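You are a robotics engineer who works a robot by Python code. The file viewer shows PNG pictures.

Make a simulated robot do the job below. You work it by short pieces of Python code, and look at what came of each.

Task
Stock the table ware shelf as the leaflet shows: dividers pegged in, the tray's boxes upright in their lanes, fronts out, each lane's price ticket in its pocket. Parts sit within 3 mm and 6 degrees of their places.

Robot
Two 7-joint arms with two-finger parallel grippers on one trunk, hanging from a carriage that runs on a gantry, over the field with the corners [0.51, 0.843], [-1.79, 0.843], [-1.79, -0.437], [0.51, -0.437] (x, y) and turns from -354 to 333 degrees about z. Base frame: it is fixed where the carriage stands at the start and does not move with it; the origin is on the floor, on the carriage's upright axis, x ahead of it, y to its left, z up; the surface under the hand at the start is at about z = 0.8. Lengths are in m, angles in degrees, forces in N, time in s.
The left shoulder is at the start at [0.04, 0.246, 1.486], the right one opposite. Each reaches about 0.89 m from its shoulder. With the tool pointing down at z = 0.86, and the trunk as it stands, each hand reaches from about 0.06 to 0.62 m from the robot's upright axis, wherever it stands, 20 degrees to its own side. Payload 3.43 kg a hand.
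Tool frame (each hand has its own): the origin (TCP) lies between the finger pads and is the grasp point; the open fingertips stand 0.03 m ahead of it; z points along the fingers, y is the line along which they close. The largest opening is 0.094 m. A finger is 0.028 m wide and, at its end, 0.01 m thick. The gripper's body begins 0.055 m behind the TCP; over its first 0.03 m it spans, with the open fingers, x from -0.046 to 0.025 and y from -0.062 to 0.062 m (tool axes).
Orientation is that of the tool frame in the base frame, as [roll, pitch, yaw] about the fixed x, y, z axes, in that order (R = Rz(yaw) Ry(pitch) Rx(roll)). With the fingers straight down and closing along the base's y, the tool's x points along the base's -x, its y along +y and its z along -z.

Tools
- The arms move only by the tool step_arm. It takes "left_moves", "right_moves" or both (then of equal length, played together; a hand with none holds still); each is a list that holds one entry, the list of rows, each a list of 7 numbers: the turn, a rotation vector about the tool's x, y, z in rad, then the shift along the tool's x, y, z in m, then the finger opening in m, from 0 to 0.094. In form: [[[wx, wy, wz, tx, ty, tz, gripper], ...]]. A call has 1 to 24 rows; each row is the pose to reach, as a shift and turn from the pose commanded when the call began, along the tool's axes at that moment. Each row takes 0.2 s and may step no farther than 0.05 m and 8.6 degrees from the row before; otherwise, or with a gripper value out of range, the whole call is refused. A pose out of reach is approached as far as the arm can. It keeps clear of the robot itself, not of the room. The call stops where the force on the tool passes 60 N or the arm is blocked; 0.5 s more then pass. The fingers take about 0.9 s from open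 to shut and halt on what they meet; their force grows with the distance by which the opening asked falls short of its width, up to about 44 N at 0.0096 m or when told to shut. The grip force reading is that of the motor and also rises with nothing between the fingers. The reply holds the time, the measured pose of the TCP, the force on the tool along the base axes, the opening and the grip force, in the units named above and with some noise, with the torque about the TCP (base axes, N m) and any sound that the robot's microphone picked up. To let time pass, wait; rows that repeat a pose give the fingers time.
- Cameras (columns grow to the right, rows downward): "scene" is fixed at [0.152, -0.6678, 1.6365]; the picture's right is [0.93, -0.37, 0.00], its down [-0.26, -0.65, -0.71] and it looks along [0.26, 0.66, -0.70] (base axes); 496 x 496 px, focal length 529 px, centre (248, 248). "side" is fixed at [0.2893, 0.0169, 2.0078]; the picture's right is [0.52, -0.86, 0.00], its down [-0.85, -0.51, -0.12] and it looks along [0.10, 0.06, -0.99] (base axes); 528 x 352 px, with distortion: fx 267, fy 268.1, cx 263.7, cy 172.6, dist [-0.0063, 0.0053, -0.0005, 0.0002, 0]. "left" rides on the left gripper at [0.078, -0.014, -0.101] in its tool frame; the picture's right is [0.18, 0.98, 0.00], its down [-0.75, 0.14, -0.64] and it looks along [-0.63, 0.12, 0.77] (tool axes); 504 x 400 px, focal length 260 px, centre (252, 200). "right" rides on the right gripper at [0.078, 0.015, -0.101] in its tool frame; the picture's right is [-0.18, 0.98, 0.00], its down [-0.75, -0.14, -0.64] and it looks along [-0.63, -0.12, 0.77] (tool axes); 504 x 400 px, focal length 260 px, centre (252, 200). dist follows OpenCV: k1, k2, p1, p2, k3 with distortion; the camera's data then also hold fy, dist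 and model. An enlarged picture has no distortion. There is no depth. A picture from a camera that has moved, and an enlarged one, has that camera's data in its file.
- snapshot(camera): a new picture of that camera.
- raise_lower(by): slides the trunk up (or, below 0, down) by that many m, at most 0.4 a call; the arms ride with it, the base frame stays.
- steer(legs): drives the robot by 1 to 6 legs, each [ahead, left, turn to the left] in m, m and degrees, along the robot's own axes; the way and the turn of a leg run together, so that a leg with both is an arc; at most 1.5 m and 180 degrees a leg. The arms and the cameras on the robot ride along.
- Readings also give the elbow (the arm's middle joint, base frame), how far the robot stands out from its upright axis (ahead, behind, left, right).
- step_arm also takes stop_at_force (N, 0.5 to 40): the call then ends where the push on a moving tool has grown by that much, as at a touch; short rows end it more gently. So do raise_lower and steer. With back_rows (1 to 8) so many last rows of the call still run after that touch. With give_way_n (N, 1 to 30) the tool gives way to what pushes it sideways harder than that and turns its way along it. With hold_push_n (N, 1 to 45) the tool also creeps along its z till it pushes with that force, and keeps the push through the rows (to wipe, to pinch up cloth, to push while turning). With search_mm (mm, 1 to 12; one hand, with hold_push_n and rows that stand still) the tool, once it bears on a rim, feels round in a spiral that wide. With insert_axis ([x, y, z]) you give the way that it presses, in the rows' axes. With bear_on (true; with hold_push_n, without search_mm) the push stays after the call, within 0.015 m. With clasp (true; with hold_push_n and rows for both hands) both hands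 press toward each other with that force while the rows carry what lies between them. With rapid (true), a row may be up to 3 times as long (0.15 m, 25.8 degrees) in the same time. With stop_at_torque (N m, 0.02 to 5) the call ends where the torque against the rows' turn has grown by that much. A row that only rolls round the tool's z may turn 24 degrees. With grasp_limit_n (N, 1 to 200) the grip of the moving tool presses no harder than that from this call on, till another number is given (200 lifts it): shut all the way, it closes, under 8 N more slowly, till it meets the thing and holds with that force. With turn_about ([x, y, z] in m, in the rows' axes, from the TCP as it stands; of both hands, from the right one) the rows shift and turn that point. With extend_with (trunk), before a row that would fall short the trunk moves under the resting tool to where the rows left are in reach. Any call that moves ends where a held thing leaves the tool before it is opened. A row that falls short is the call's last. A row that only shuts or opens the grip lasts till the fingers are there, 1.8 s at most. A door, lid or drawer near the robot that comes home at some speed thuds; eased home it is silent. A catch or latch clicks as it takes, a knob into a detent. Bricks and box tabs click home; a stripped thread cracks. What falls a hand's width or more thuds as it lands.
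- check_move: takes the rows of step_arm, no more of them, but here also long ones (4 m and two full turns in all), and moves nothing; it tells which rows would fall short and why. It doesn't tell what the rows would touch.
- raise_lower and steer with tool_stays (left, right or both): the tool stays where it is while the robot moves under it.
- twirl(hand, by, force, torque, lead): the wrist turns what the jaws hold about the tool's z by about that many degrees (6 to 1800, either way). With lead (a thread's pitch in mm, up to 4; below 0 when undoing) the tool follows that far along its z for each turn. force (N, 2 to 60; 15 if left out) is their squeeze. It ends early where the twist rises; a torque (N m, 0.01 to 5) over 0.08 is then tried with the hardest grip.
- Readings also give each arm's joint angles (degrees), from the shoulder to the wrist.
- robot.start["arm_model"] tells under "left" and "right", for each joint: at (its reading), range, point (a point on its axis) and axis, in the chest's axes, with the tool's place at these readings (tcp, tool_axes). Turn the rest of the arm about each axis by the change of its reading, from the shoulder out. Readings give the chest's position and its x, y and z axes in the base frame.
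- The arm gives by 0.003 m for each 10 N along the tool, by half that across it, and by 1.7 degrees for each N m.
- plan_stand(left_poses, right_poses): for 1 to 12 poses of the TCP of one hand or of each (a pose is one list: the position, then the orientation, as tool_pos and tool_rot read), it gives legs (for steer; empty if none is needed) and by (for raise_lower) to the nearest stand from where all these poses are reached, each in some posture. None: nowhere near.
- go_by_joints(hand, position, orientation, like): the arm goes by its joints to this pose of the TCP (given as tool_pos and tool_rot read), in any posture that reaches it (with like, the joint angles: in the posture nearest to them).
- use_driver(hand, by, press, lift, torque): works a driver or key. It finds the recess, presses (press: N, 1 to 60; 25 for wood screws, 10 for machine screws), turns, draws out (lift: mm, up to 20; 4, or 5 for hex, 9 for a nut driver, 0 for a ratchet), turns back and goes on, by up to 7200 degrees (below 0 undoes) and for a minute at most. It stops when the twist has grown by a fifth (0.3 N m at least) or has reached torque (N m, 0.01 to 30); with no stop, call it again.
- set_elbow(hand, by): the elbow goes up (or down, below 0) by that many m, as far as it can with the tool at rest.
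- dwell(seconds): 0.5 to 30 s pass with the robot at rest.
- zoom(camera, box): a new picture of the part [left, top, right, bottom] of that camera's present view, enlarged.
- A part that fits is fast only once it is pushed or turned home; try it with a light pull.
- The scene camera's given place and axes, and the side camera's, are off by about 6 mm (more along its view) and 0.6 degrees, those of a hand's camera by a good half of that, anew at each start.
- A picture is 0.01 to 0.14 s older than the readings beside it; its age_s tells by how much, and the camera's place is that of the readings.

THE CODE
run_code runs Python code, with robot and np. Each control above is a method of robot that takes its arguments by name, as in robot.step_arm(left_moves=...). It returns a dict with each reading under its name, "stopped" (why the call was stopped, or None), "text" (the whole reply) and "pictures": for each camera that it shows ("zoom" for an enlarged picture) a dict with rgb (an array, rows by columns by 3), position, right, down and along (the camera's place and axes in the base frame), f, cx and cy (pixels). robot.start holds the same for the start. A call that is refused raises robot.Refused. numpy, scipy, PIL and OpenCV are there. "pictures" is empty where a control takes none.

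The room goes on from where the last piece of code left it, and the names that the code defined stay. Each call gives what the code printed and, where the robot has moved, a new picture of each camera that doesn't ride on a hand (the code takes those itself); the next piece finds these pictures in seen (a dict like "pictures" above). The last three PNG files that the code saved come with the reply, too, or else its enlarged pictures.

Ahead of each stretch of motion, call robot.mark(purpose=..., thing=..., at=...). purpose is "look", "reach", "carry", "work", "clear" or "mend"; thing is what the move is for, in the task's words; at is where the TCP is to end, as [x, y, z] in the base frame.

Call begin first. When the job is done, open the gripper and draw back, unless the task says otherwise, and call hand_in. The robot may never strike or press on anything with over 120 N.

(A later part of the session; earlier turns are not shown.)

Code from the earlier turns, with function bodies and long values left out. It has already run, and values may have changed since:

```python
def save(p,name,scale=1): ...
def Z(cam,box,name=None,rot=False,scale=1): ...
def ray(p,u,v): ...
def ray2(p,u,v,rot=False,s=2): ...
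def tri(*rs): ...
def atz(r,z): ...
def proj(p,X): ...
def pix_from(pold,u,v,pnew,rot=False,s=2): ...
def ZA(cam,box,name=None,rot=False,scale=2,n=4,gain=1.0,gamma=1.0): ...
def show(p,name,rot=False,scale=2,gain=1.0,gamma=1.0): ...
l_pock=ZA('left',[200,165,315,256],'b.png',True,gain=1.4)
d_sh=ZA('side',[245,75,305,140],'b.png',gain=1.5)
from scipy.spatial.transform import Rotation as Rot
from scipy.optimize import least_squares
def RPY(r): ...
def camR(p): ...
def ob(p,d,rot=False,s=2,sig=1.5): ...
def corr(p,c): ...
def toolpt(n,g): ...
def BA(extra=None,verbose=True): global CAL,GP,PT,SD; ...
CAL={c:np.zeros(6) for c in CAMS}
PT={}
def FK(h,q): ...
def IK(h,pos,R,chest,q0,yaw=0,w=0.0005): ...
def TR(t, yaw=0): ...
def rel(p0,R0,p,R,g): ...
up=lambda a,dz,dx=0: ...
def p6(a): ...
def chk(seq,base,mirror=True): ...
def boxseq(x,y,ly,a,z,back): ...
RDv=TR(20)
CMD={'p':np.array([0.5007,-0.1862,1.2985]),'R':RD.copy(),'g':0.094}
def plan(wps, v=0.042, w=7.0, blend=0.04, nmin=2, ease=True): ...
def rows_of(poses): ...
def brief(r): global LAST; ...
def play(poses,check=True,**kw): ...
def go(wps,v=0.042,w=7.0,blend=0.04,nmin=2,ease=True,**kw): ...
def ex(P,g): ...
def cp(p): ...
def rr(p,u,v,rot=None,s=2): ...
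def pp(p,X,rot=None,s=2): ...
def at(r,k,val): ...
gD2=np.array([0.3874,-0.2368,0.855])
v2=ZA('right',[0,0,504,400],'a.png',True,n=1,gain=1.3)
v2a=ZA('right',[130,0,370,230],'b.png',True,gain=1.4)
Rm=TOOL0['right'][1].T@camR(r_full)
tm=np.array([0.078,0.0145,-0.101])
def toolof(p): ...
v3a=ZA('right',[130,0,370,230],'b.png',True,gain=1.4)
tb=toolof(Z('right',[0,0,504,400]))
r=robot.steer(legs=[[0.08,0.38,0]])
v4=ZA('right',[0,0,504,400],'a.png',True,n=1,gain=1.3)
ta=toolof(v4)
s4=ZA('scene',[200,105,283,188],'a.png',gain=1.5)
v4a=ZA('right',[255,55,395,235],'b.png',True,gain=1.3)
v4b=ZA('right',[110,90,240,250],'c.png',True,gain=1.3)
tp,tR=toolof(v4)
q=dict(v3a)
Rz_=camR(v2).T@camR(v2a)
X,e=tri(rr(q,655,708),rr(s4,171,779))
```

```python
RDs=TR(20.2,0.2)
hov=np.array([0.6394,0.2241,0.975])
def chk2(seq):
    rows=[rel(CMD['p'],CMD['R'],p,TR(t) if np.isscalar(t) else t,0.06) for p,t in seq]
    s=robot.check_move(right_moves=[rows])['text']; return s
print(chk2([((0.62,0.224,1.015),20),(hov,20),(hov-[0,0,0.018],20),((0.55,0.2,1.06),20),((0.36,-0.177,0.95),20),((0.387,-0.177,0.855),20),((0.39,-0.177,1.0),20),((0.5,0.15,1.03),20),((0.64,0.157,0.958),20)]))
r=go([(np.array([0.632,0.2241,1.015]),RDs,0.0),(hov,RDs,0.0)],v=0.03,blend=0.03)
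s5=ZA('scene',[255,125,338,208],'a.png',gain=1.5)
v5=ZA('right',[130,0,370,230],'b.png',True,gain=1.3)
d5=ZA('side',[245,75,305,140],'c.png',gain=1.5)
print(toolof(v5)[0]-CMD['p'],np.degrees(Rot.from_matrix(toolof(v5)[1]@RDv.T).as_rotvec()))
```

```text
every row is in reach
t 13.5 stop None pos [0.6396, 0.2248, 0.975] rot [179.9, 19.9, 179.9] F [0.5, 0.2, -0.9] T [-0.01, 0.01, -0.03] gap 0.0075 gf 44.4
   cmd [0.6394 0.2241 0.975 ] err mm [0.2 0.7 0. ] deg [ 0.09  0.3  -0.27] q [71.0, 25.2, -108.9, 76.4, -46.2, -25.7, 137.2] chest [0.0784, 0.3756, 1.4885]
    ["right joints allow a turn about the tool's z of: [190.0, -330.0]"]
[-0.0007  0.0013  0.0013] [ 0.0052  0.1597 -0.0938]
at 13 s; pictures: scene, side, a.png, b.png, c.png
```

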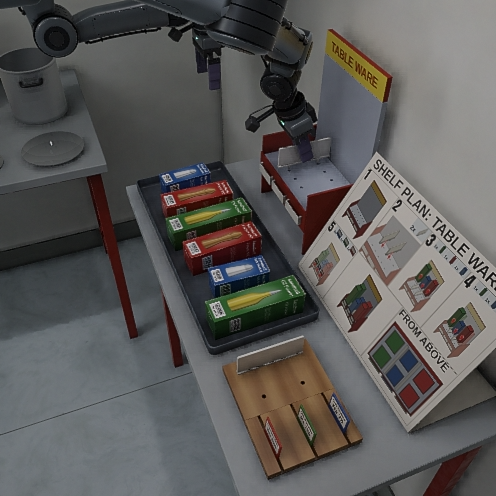

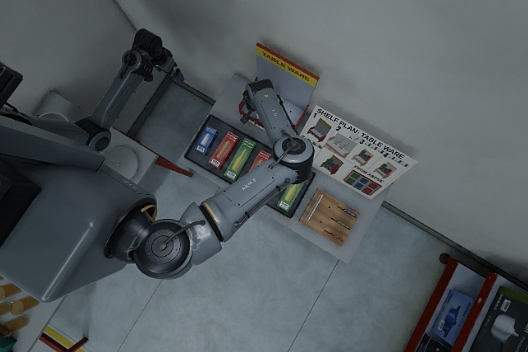

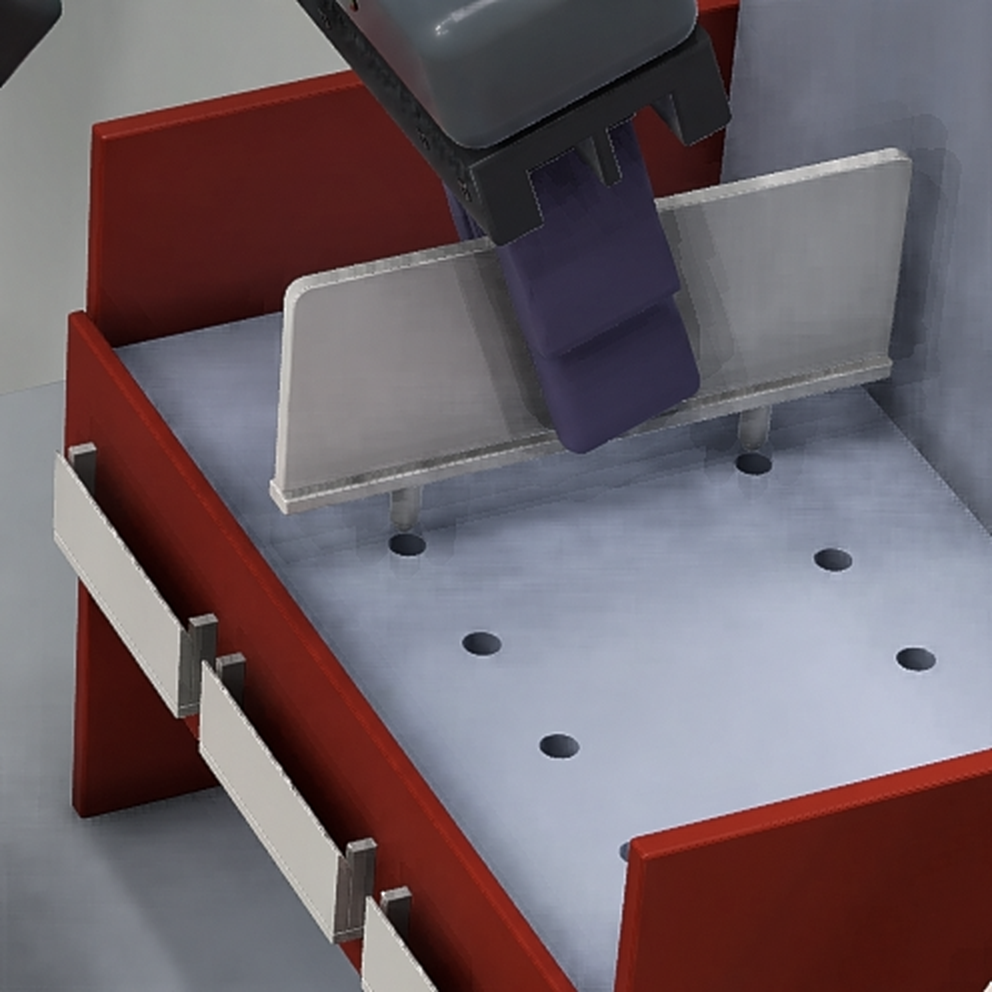

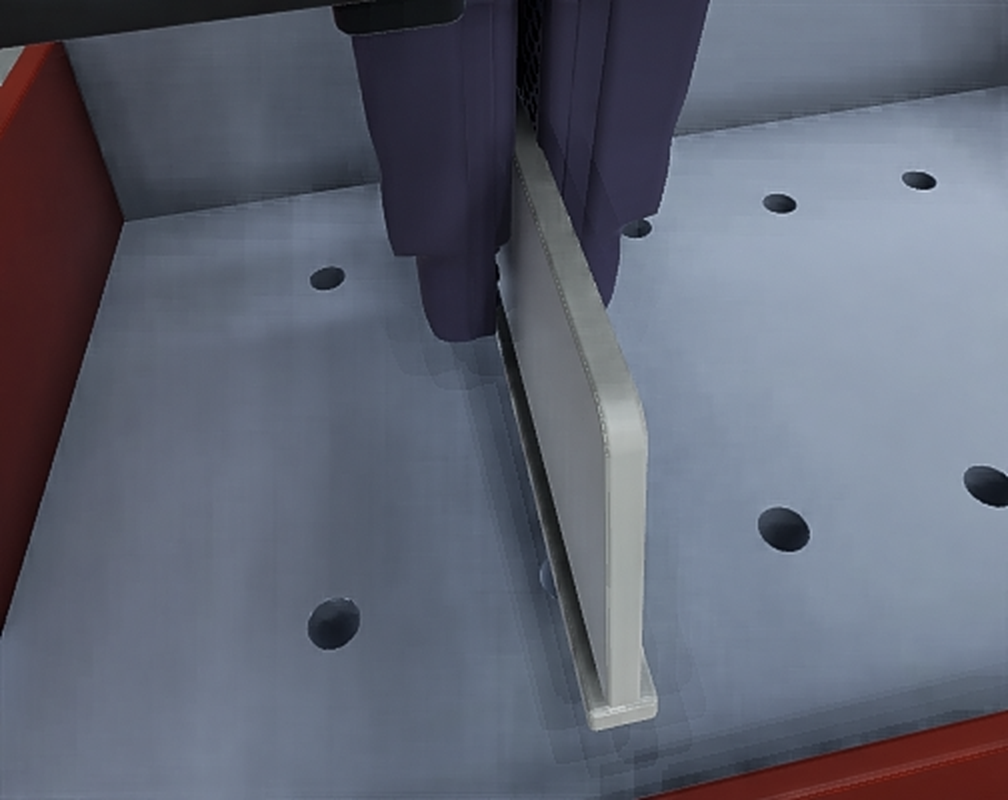

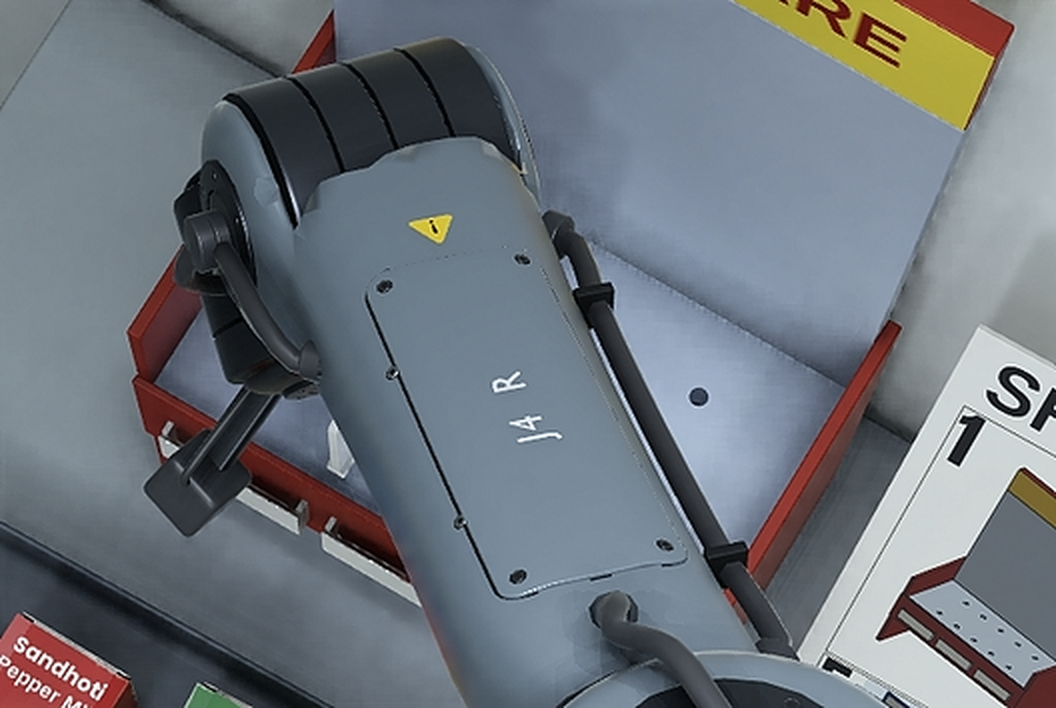

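```python
def reloc(p,d,rot=True,s=2,sp=0.0012,sr=0.003,sig=1.5):
    q=cp(p); R0=camR(q); o0=q['position']; H,W=p['rgb'].shape[:2]
    names=list(d); uv=np.array([d[n] for n in names],float); uv=(uv+0.5)/s-0.5
    if rot: uv=np.array([W-1,H-1])-uv
    X=np.array([PT[n] for n in names])
    def f(x):
        R=Rot.from_rotvec(x[3:]).as_matrix()@R0; c=(X-o0-x[:3])@R
        return np.concatenate([((np.array([q['cx'],q['cy']])+q['f']*c[:,:2]/c[:,2:]-uv)/(sig/s)).ravel(),x[:3]/sp,x[3:]/sr])
    sol=least_squares(f,np.zeros(6),x_scale=0.001); x=sol.x
    R=Rot.from_rotvec(x[3:]).as_matrix()@R0
    q.update(position=o0+x[:3],right=R[:,0],down=R[:,1],along=R[:,2])
    c=CAL['right']; Rn=R@Rot.from_rotvec(c[3:]).as_matrix().T; on=q['position']-Rn@c[:3]; tR=Rn@Rm.T; tp=on-tR@tm
    print('reloc shift mm',(x[:3]*1000).round(2),'deg',np.degrees(x[3:]).round(2),'rms',np.sqrt((sol.fun[:-6]**2).mean()).round(2),'| tool',tp,'tool-cmd',((tp-CMD['p'])*1000).round(1),np.degrees(Rot.from_matrix(tR@CMD['R'].T).as_rotvec()).round(2))
    q['tool']=(tp,tR); return q
d={'hB1':(327,278),'hF1':(334,623),'hF3':(784,529),'hF4':(988,486),'hB3':(636,228),'hB4':(779,203),'hB5':(919,180),'floorBL':(124,221)}
ob(v5,d,True); 
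q5=reloc(v5,d)
X,e=tri(ray2(q5,655,708,True),rr(s5,283,498)); print('foot near R top',X,e,'want',(PT['hF2']+PT['hB2'])/2+[-0.0648,-0.0037,0])
XL=at(ray2(q5,590,720,True),2,X[2]); print('foot near L',XL,'mid y',(XL[1]+X[1])/2)
ym=(XL[1]+X[1])/2
print('top line',[at(ray2(q5,*q,True),2,X[2]+0.046).round(4) for q in [(596,380),(632,372),(527,190),(553,185)]])
print('pegs',at(rr(s5,403,528),1,ym),at(rr(s5,753,448),1,ym),'holes',at(rr(s5,407,544),2,0.9169),at(rr(s5,753,463),2,0.9169))
```

```text
reloc shift mm [ 1.11 -0.04 -1.48] deg [-0.06  0.04 -0.05] rms 0.53 | tool [0.6398 0.2252 0.9747] tool-cmd [ 0.4  1.1 -0.3] [-0.05  0.39 -0.34]
foot near R top [0.5807 0.2221 0.9376] [np.float64(0.1), np.float64(0.1)] want [0.5825 0.2221 0.9169]
foot near L [0.5808 0.2293 0.9376] mid y 0.22573523458730305
top line [array([0.5861, 0.2268, 0.9836]), array([0.5862, 0.2235, 0.9836]), array([0.6149, 0.227 , 0.9836]), array([0.6151, 0.2239, 0.9836])]
pegs [0.6086 0.2257 0.921 ] [0.6842 0.2257 0.9206] holes [0.6097 0.2258 0.9169] [0.6846 0.2258 0.9169]
at 13 s; pictures: none, as the robot has not moved
```

```python
robot.mark(purpose='work',thing='divider',at=[0.6404,0.2241,0.957])
b=CMD['p']+[0.001,0,0]
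poses=[(b-[0,0,dz],RDs,0.0) for dz in [0.002,0.005,0.008,0.011,0.014,0.016,0.018,0.020,0.022]]
r=play(poses,stop_at_force=14)
s6=ZA('scene',[255,125,338,208],'a.png',gain=1.5)
v6=ZA('right',[130,0,370,230],'b.png',True,gain=1.3)
```

```text
t 16.0 stop stopped in row 9 (right hand): the force on the tool changed by as much as was asked; the commanded pose now lies on the row's line, as far along as the tool got pos [0.6423, 0.225, 0.9588] rot [179.9, 19.8, 179.9] F [-0.8, 0.1, 0.3] T [0.03, 0.03, 0.02] gap 0.0075 gf 43.6
   cmd [0.6423 0.225  0.9588] err mm [0. 0. 0.] deg [ 0.09  0.4  -0.27] q [69.1, 24.0, -108.9, 73.2, -44.3, -25.2, 135.3] chest [0.0785, 0.3756, 1.4884]
    ["right joints allow a turn about the tool's z of: [190.0, -330.0]", "stopped in row 9 (right hand): the force on the tool changed by as much as was asked; the commanded pose now lies on the row's line, as far along as the tool got"]
at 16 s; pictures: scene, side, a.png, b.png
```

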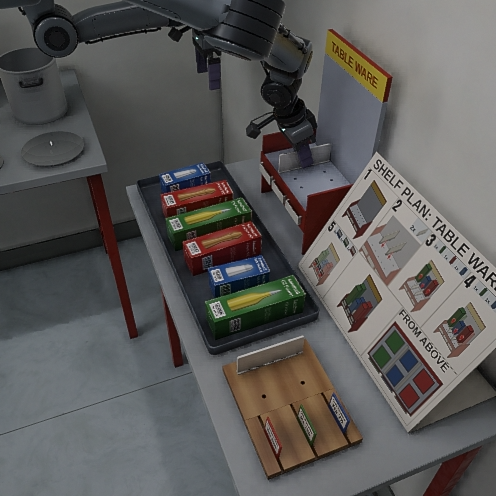

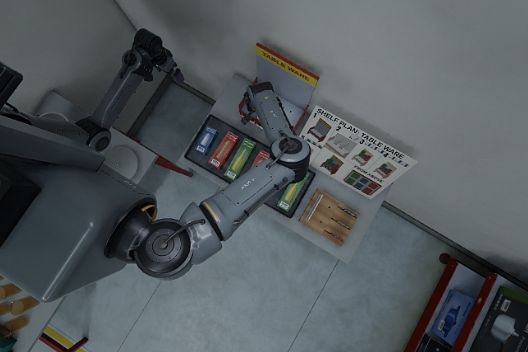

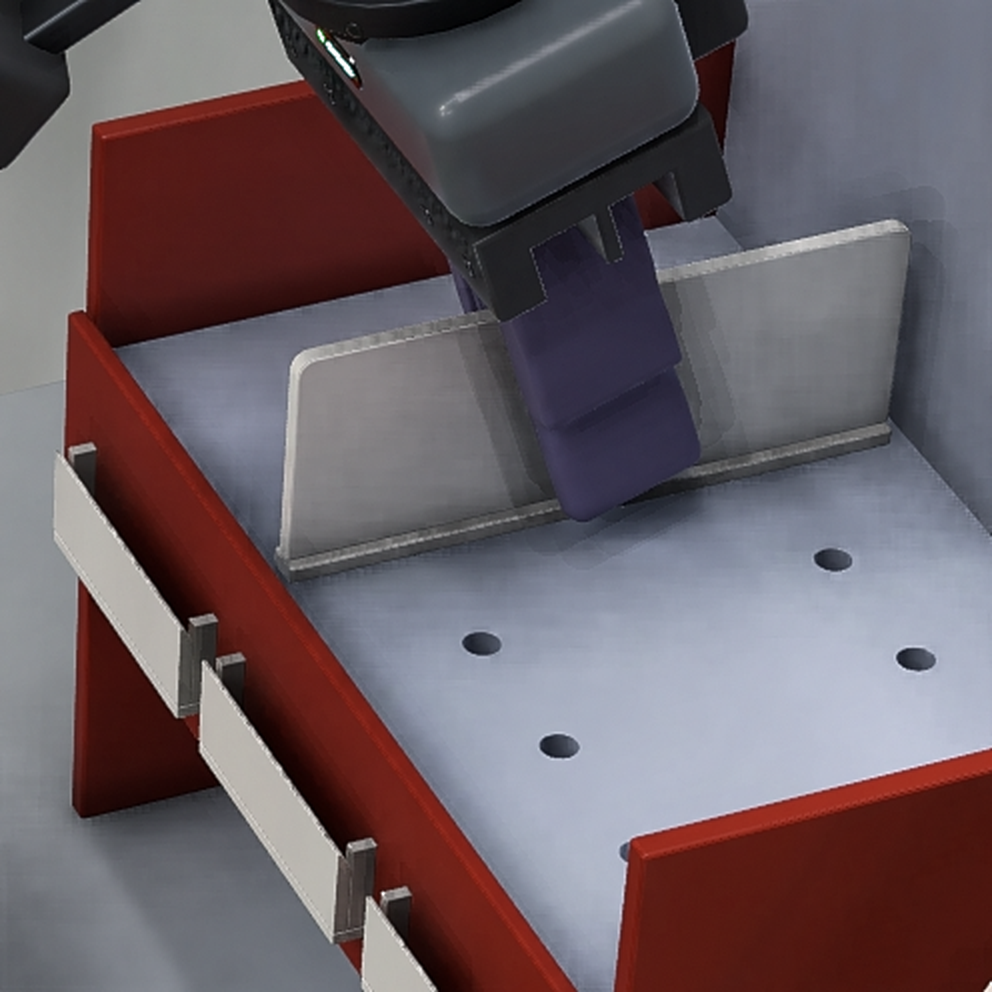

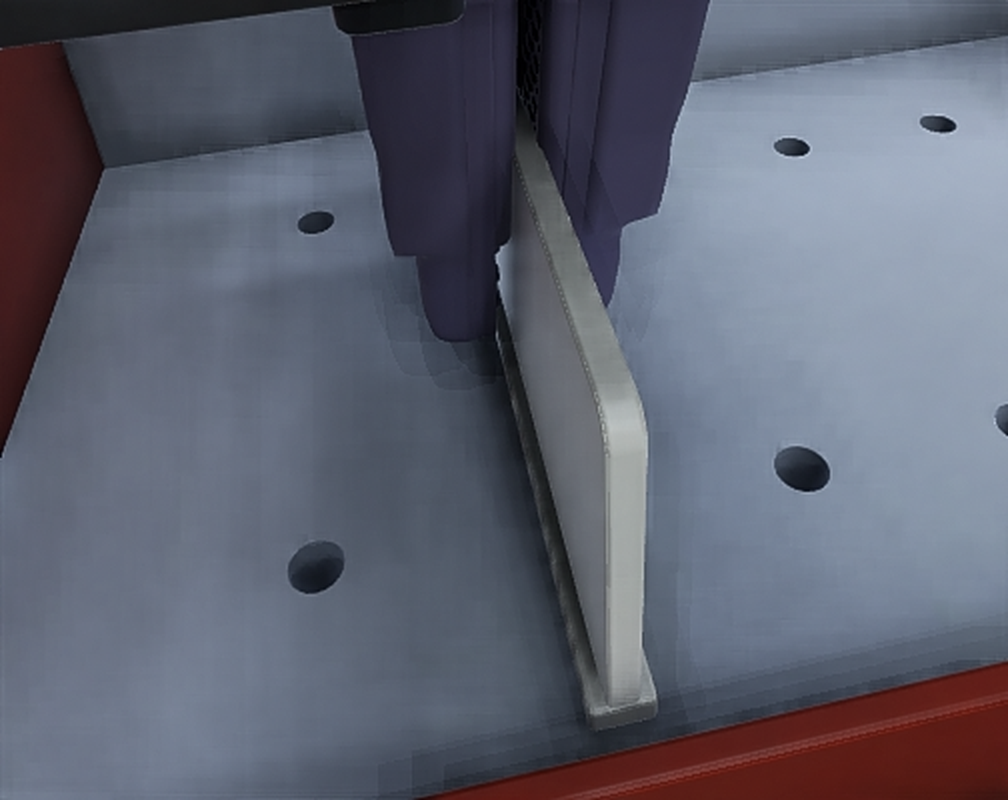

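```python
CMD['p']=np.array([0.6404,0.2241,0.9582])
d={'hB1':(315,222),'hF1':(316,567),'hF3':(802,468),'hB4':(791,147),'hB5':(938,124),'floorBL':(105,168)}
ob(v6,d,True); q6=reloc(v6,d)
X,e=tri(ray2(q6,655,708,True),rr(s6,290,567)); print('foot near R top',X,e)
print('foot bottoms',at(rr(s6,290,581),1,0.2220),at(rr(s6,889,442),1,0.2220),'tops',at(rr(s6,290,567),1,0.2220),at(rr(s6,890,432),1,0.2220))
print('in board: foot top',PT['f2NR'][2]-PT['bdNL'][2], 'floor',PT['hF2'][2])
```

```text
reloc shift mm [1.03 0.21 0.02] deg [ 0.   -0.06 -0.04] rms 0.2 | tool [0.6418 0.2254 0.9582] tool-cmd [ 1.4  1.3 -0. ] [-0.07  0.43 -0.31]
foot near R top [0.5829 0.2222 0.9208] [np.float64(0.3), np.float64(0.3)]
foot bottoms [0.5832 0.222  0.9177] [0.7127 0.222  0.9173] tops [0.583 0.222 0.921] [0.7127 0.222  0.9197]
in board: foot top 0.003672162901451337 floor 0.9169330881016858
at 16 s; pictures: none, as the robot has not moved
```

```python
b=CMD['p'].copy()
r=play([(b+[0,0,0.001],RDs,0.0),(b+[0,0,0.002],RDs,0.0),(b+[0,0,0.002],RDs,0.0),(b+[0,0,0.002],RDs,0.0)],check=False)
s7=ZA('scene',[255,125,338,208],'a.png',gain=1.5)
```

```text
t 16.8 stop None pos [0.6413, 0.2244, 0.9611] rot [180.0, 19.8, 179.8] F [-0.1, 0.3, 0.5] T [0.0, 0.0, 0.0] gap 0.0075 gf 44.0
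   cmd [0.6404 0.2241 0.9602] err mm [0.9 0.3 0.9] deg [ 0.   0.4 -0.4] q [69.3, 24.3, -108.8, 73.8, -44.6, -25.5, 135.4] chest [0.0785, 0.3756, 1.4885]
    ['right_mean force: [-0.01, 0.09, -0.56]', "right joints allow a turn about the tool's z of: [190.0, -330.0]"]
at 17 s; pictures: scene, side, a.png
```

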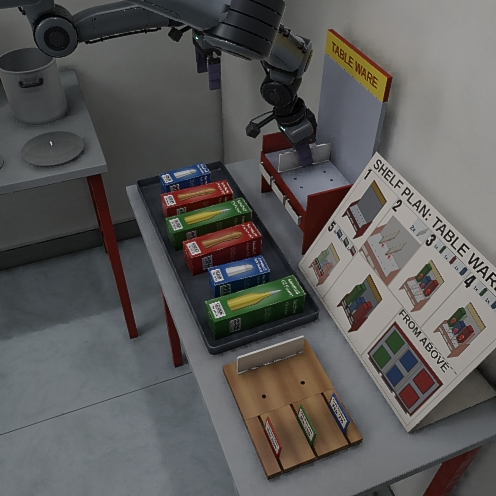

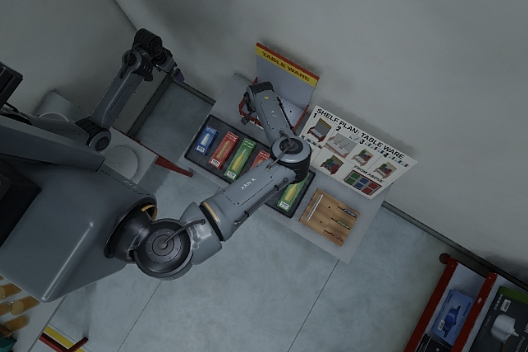

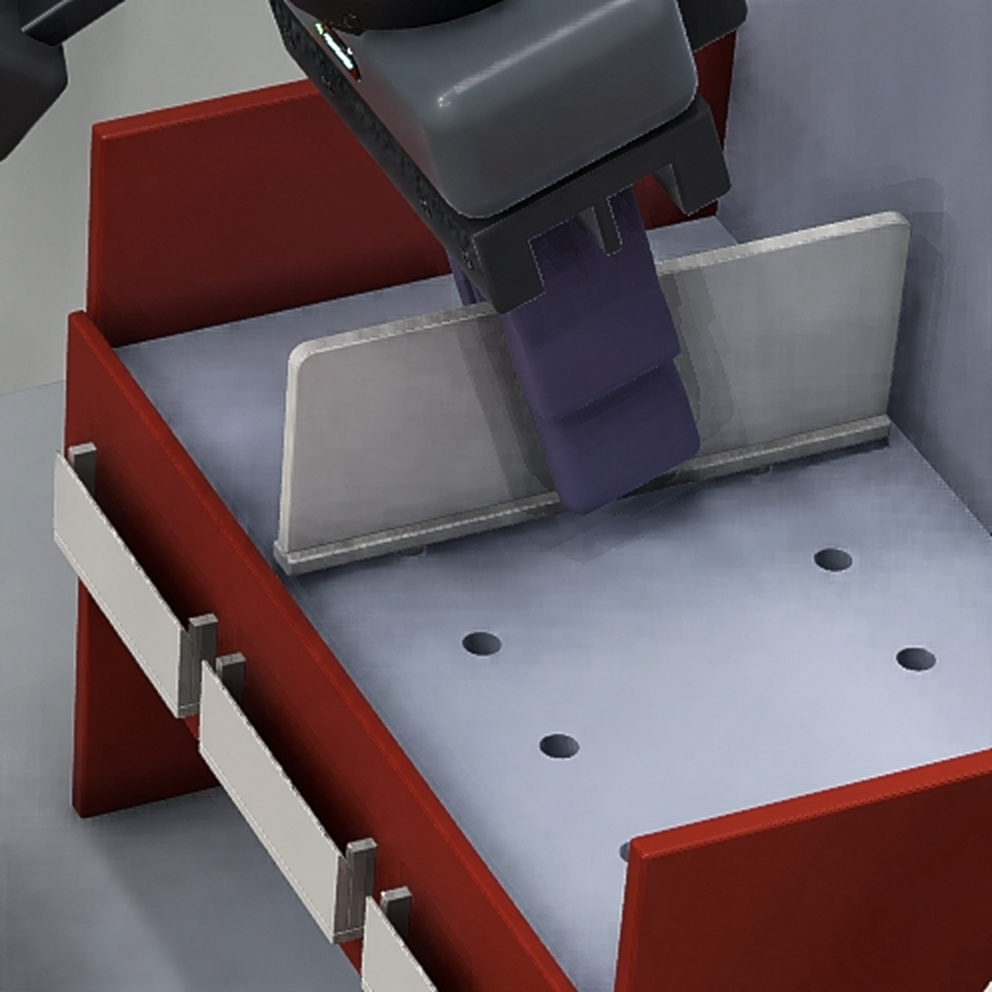

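```python
poses=[(b-[0,0,dz],RDs,0.0) for dz in [0.0,0.003,0.005,0.007,0.009,0.011,0.013]]
r=play(poses,stop_at_force=28,check=False)
CMD['p']=np.array([b[0],b[1],r['right_tool_pos'][2]-0.0005])
s8=ZA('scene',[255,125,338,208],'a.png',gain=1.5)
v8=ZA('right',[130,0,370,230],'b.png',True,gain=1.3)
```

```text
t 18.8 stop stopped in row 7 (right hand): the force on the tool changed by as much as was asked; the commanded pose now lies on the row's line, as far along as the tool got pos [0.6413, 0.2246, 0.9584] rot [180.0, 19.8, 179.8] F [-0.9, 0.1, 0.0] T [0.0, 0.01, 0.01] gap 0.0075 gf 44.0
   cmd [0.6413 0.2246 0.9584] err mm [0. 0. 0.] deg [ 0.   0.4 -0.4] q [68.7, 24.2, -108.2, 73.3, -44.6, -25.6, 134.7] chest [0.0786, 0.3756, 1.4882]
    ["right joints allow a turn about the tool's z of: [190.0, -330.0]", "stopped in row 7 (right hand): the force on the tool changed by as much as was asked; the commanded pose now lies on the row's line, as far along as the tool got"]
at 19 s; pictures: scene, side, a.png, b.png
```

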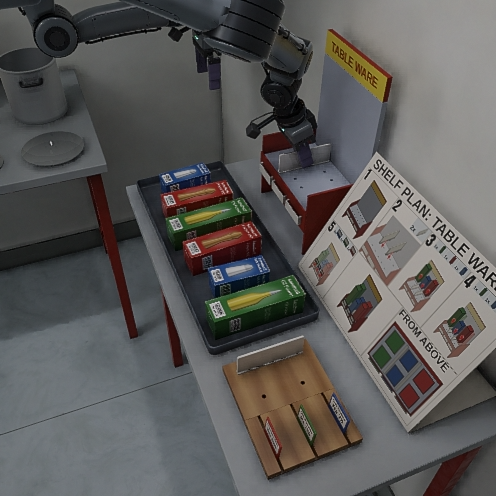

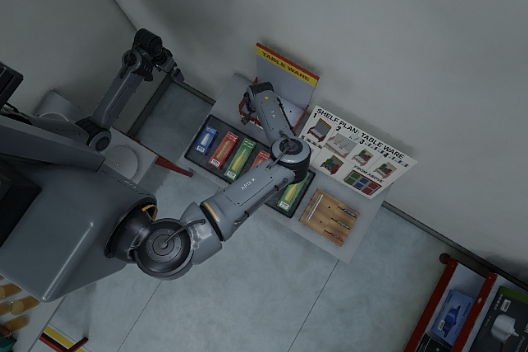

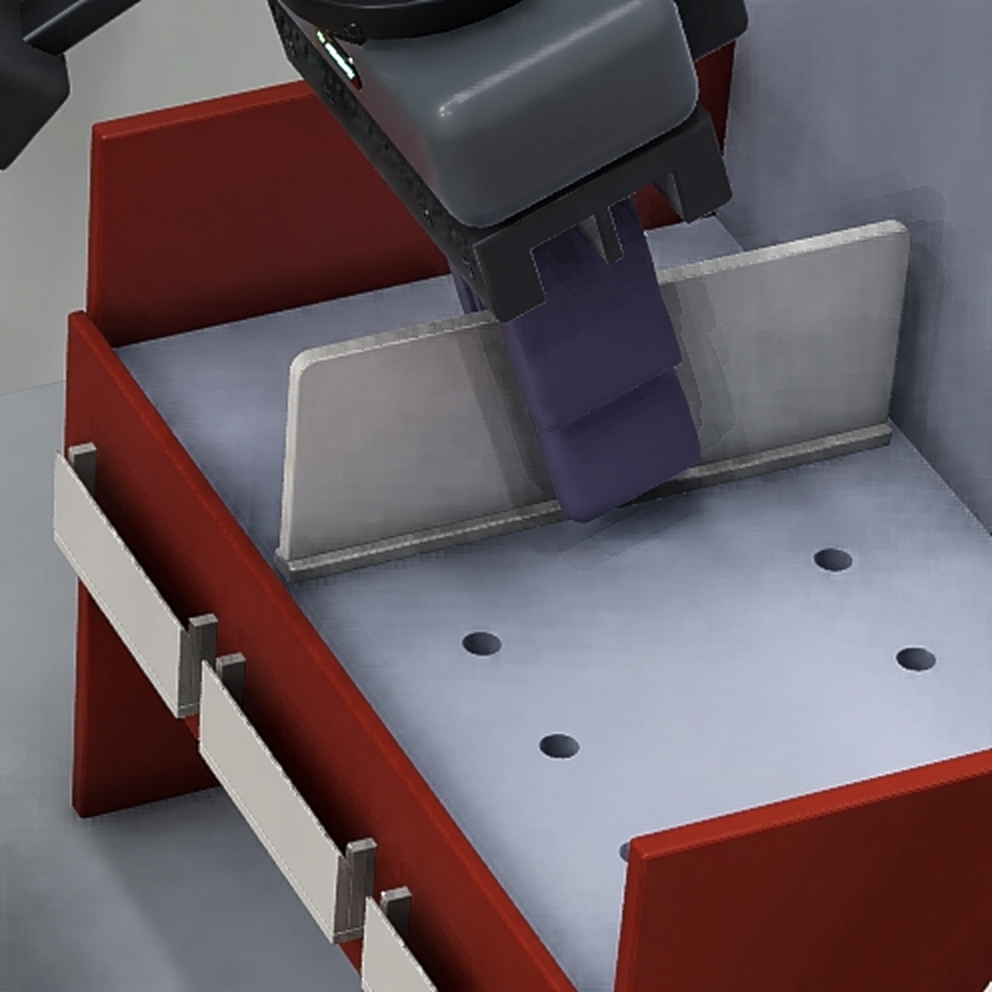

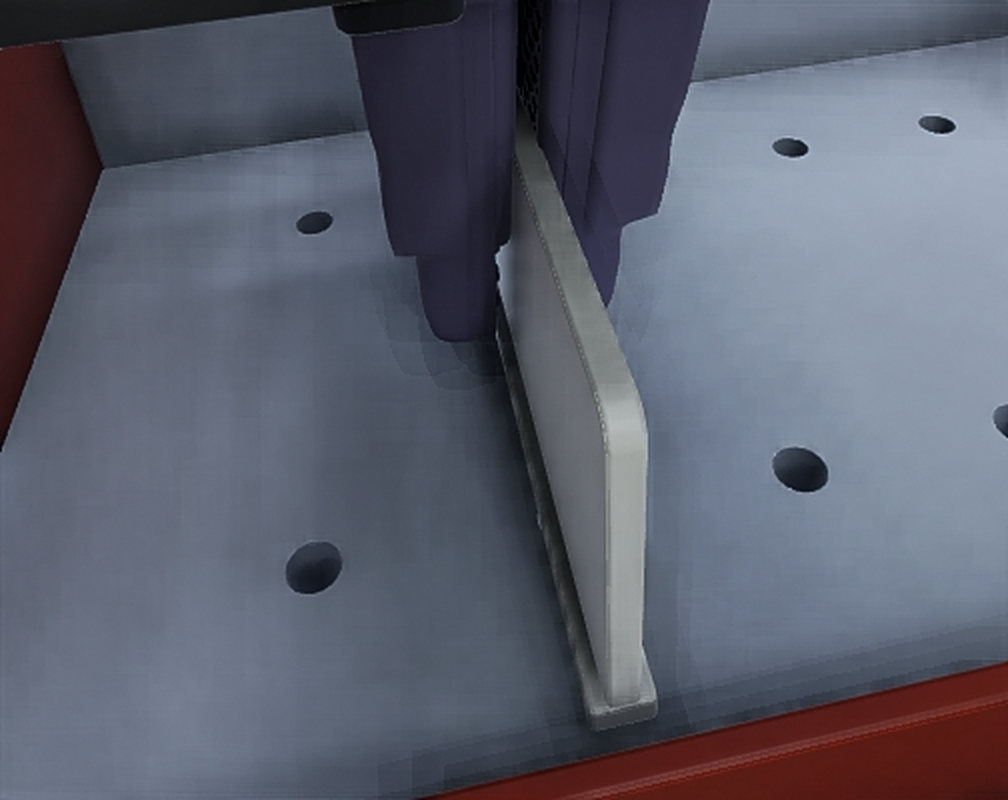

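```python
robot.mark(purpose='clear',thing='divider',at=[0.62,0.224,1.02])
r=play([(CMD['p'].copy(),RDs,0.032)],check=False)
gD1=np.array([0.3878,-0.1782,0.8562]); pre1=gD1-RDv[:,2]*0.06
robot.mark(purpose='reach',thing='divider',at=list(map(float,gD1)))
r=go([(np.array([0.618,0.224,1.035]),RDs,0.032),(np.array([0.42,-0.10,1.02]),RDs,0.032),(gD1-RDv[:,2]*0.11,RDs,0.032),(pre1,RDs,0.032)],blend=[0.035,0.06,0.03])
print(r['right_elbow'])
v9=ZA('right',[130,0,370,230],'b.png',True,gain=1.3)
s9=ZA('scene',[255,125,338,208],'a.png',gain=1.5)
```

```text
t 19.6 stop None pos [0.6413, 0.2227, 0.9582] rot [180.0, 19.8, 179.8] F [0.3, -0.5, -0.5] T [-0.01, 0.01, 0.0] gap 0.0321 gf 0.1
   cmd [0.6404 0.2241 0.9579] err mm [ 0.9 -1.4  0.3] deg [ 0.   0.4 -0.4] q [68.7, 24.4, -108.2, 73.4, -44.5, -25.7, 134.7] chest [0.0785, 0.3756, 1.4885]
    ['right_mean force: [0.03, 0.35, -0.4]', "right joints allow a turn about the tool's z of: [190.0, -330.0]"]
t 23.4 stop None pos [0.3673, -0.1768, 0.9124] rot [179.8, 19.9, -180.0] F [-0.7, 0.5, 0.2] T [-0.03, 0.03, -0.01] gap 0.0321 gf 0.1
   cmd [ 0.3673 -0.1782  0.9126] err mm [ 0.   1.4 -0.2] deg [ 0.19  0.3  -0.13] q [54.1, 81.7, -122.4, 91.7, -2.0, -8.4, 94.9] chest [0.0794, 0.3768, 1.4866]
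    ["right joints allow a turn about the tool's z of: [80.0, -270.0]"]
[0.166, -0.2015, 1.4297]
at 23 s; pictures: scene, side, b.png, a.png
```

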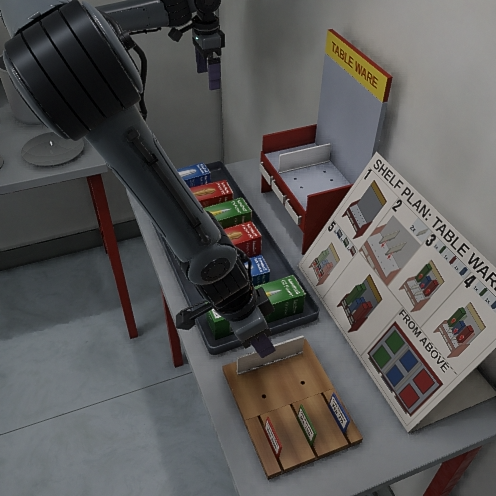

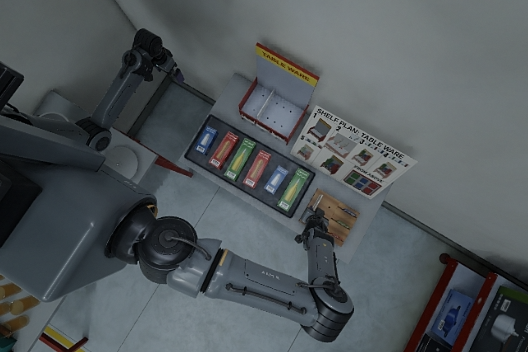

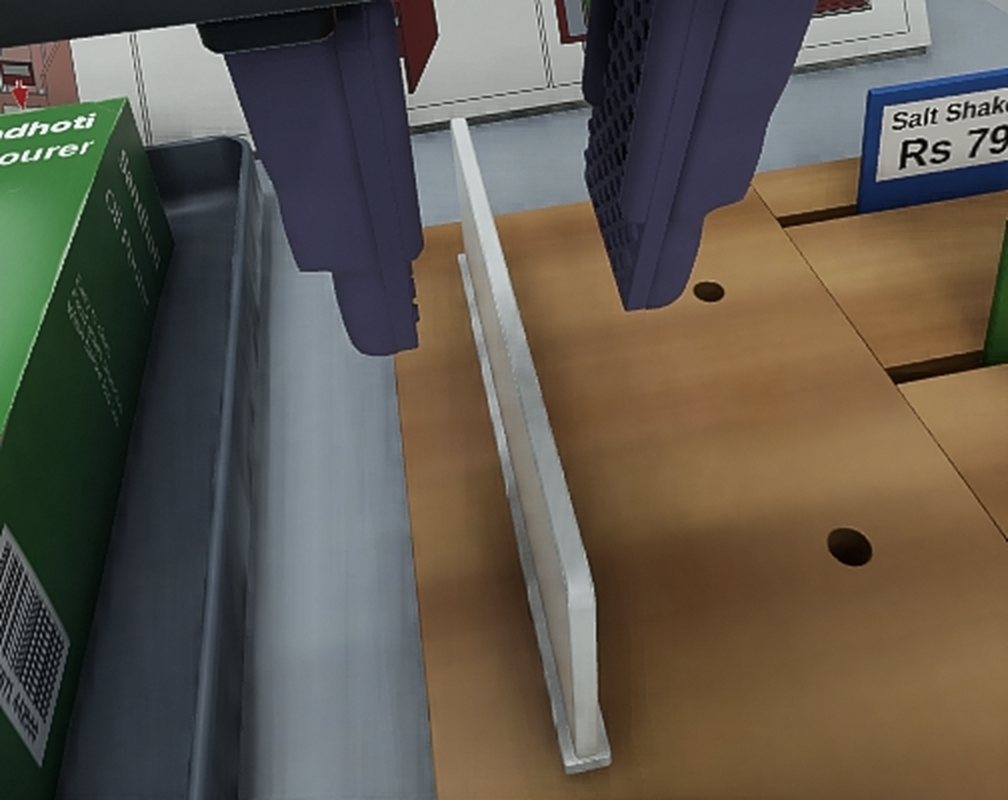

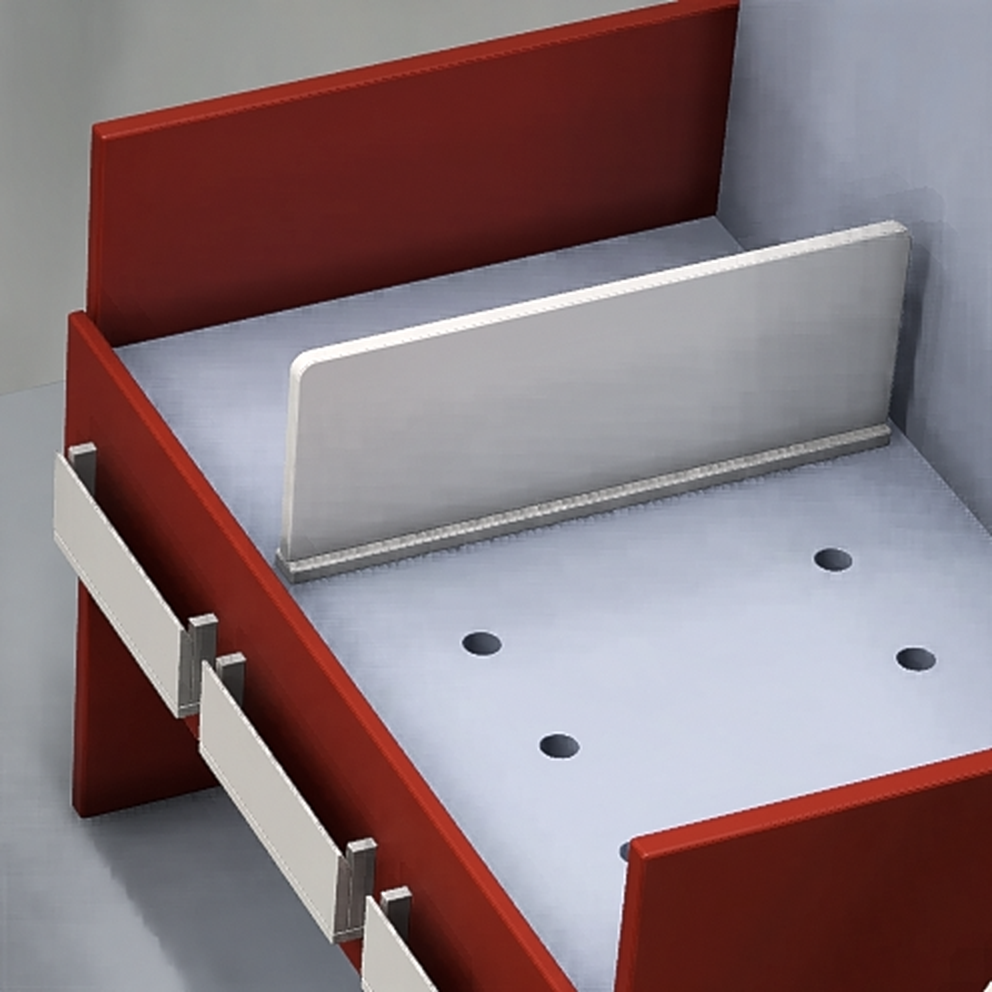

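```python
d={'bdFM':(751,184),'sl3b':(776,218),'sl3a':(782,229),'sl2b':(885,370),'sl2a':(894,385),'G2FR':(126,98),'g2FRb':(175,242)}
ob(v9,d,True,sig=2); 
BA(ex,verbose=False); print(CAL['right'][:3]*1000,np.degrees(CAL['right'][3:]),PT['hF2'],PT['hB2'],PT['bdFM'])
q9=reloc(v9,d)
zf=PT['bdFM'][2]+0.0038
nl,nr,fl=at(ray2(q9,566,764,True),2,zf),at(ray2(q9,610,756,True),2,zf),at(ray2(q9,459,256,True),2,zf); print(nl,nr,fl)
print('top',[at(ray2(q9,*q,True),2,zf+0.046).round(4) for q in [(451,121),(466,119),(564,575),(592,570)]])
off=q9['tool'][0]-CMD['p']
want=nr+[0.0589,0.0032,0.0374]-off; print('want',want,gD1)
```

```text
[ 0.8178  1.1461 -0.5361] [0.2164 0.2803 0.0702] [0.6095 0.2257 0.917 ] [0.6845 0.2257 0.917 ] [ 0.4783 -0.2668  0.813 ]
reloc shift mm [-0.96 -0.15 -0.17] deg [-0.03 -0.04 -0.  ] rms 1.35 | tool [ 0.3672 -0.1761  0.9139] tool-cmd [-0.1  2.1  1.3] [ 0.04  0.19 -0.23]
[ 0.3302 -0.1729  0.8168] [ 0.3299 -0.1801  0.8168] [ 0.4595 -0.1729  0.8168]
top [array([ 0.4574, -0.1747,  0.8628]), array([ 0.4573, -0.1786,  0.8628]), array([ 0.3332, -0.1747,  0.8628]), array([ 0.3331, -0.1787,  0.8628])]
want [ 0.3889 -0.1791  0.8529] [ 0.3878 -0.1782  0.8562]
at 23 s; pictures: none, as the robot has not moved
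```

```python
gD1=np.array([0.3889,-0.1788,0.8545])
r=go([(gD1,RDs,0.026)],v=0.028)
r=play([(gD1,RDs,0.0)],check=False)
v10=ZA('right',[130,0,370,230],'c.png',True,gain=1.3)
assert 0.004<r['right_finger_gap']<0.010
robot.mark(purpose='carry',thing='divider',at=[0.6404,0.156,0.958])
hov=np.array([0.6402,0.1561,0.9765])
P1=plan([(gD1+[0,0,0.075],RDs,0.0),(np.array([0.44,-0.03,1.03]),RDs,0.0),(np.array([0.56,0.15,1.045]),RDs,0.0),(np.array([0.634,0.1561,1.025]),RDs,0.0),(hov,RDs,0.0)],blend=[0.035,0.07,0.05,0.025])
P1=[(gD1+[0,0,0.005],RDs,0.0)]+P1; print(len(P1)); print(np.array([p for p,_,_ in P1]).round(3))
r=play(P1)
s11=ZA('scene',[255,135,338,218],'a.png',gain=1.5)
v11=ZA('right',[130,0,370,230],'b.png',True,gain=1.3)
```

```text
t 24.6 stop None pos [0.3876, -0.1784, 0.8566] rot [179.8, 20.0, 180.0] F [-0.1, -0.1, 0.2] T [-0.01, -0.02, 0.01] gap 0.0262 gf 0.2
   cmd [ 0.3889 -0.1788  0.8545] err mm [-1.3  0.4  2.1] deg [ 0.19  0.2  -0.13] q [47.4, 70.3, -121.6, 78.0, 2.6, -5.3, 100.1] chest [0.0795, 0.3768, 1.4866]
    ["right joints allow a turn about the tool's z of: [80.0, -280.0]"]
t 25.4 stop None pos [0.3874, -0.1783, 0.8566] rot [179.8, 20.0, 180.0] F [-0.3, -0.8, -0.6] T [-0.01, 0.01, -0.03] gap 0.0077 gf 44.1
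   cmd [ 0.3889 -0.1788  0.8545] err mm [-1.5  0.5  2.1] deg [ 0.19  0.2  -0.13] q [47.4, 70.3, -121.6, 78.0, 2.6, -5.3, 100.1] chest [0.0794, 0.3768, 1.4866]
    ['right_mean force: [0.13, 0.11, 0.04]', "right joints allow a turn about the tool's z of: [80.0, -280.0]"]
17
[[ 0.389 -0.179  0.86 ]
 [ 0.389 -0.179  0.875]
 [ 0.39  -0.176  0.915]
 [ 0.397 -0.154  0.946]
 [ 0.408 -0.122  0.968]
 [ 0.419 -0.09   0.99 ]
 [ 0.432 -0.057  1.009]
 [ 0.448 -0.023  1.024]
 [ 0.468  0.011  1.033]
 [ 0.489  0.044  1.036]
 [ 0.512  0.078  1.039]
 [ 0.534  0.111  1.042]
 [ 0.562  0.14   1.042]
 [ 0.598  0.153  1.035]
 [ 0.632  0.156  1.016]
 [ 0.639  0.156  0.988]
 [ 0.64   0.156  0.976]]
t 29.2 stop None pos [0.6406, 0.1554, 0.9756] rot [179.8, 20.0, 180.0] F [-0.6, 0.5, 0.6] T [0.0, 0.03, -0.01] gap 0.0077 gf 44.4
   cmd [0.6402 0.1561 0.9765] err mm [ 0.4 -0.7 -0.9] deg [ 0.19  0.2  -0.13] q [69.0, 34.8, -105.5, 79.1, -43.7, -24.8, 128.6] chest [0.079, 0.3769, 1.4867]
    ["right joints allow a turn about the tool's z of: [200.0, -320.0]"]
at 29 s; pictures: scene, side, c.png, a.png, b.png
```

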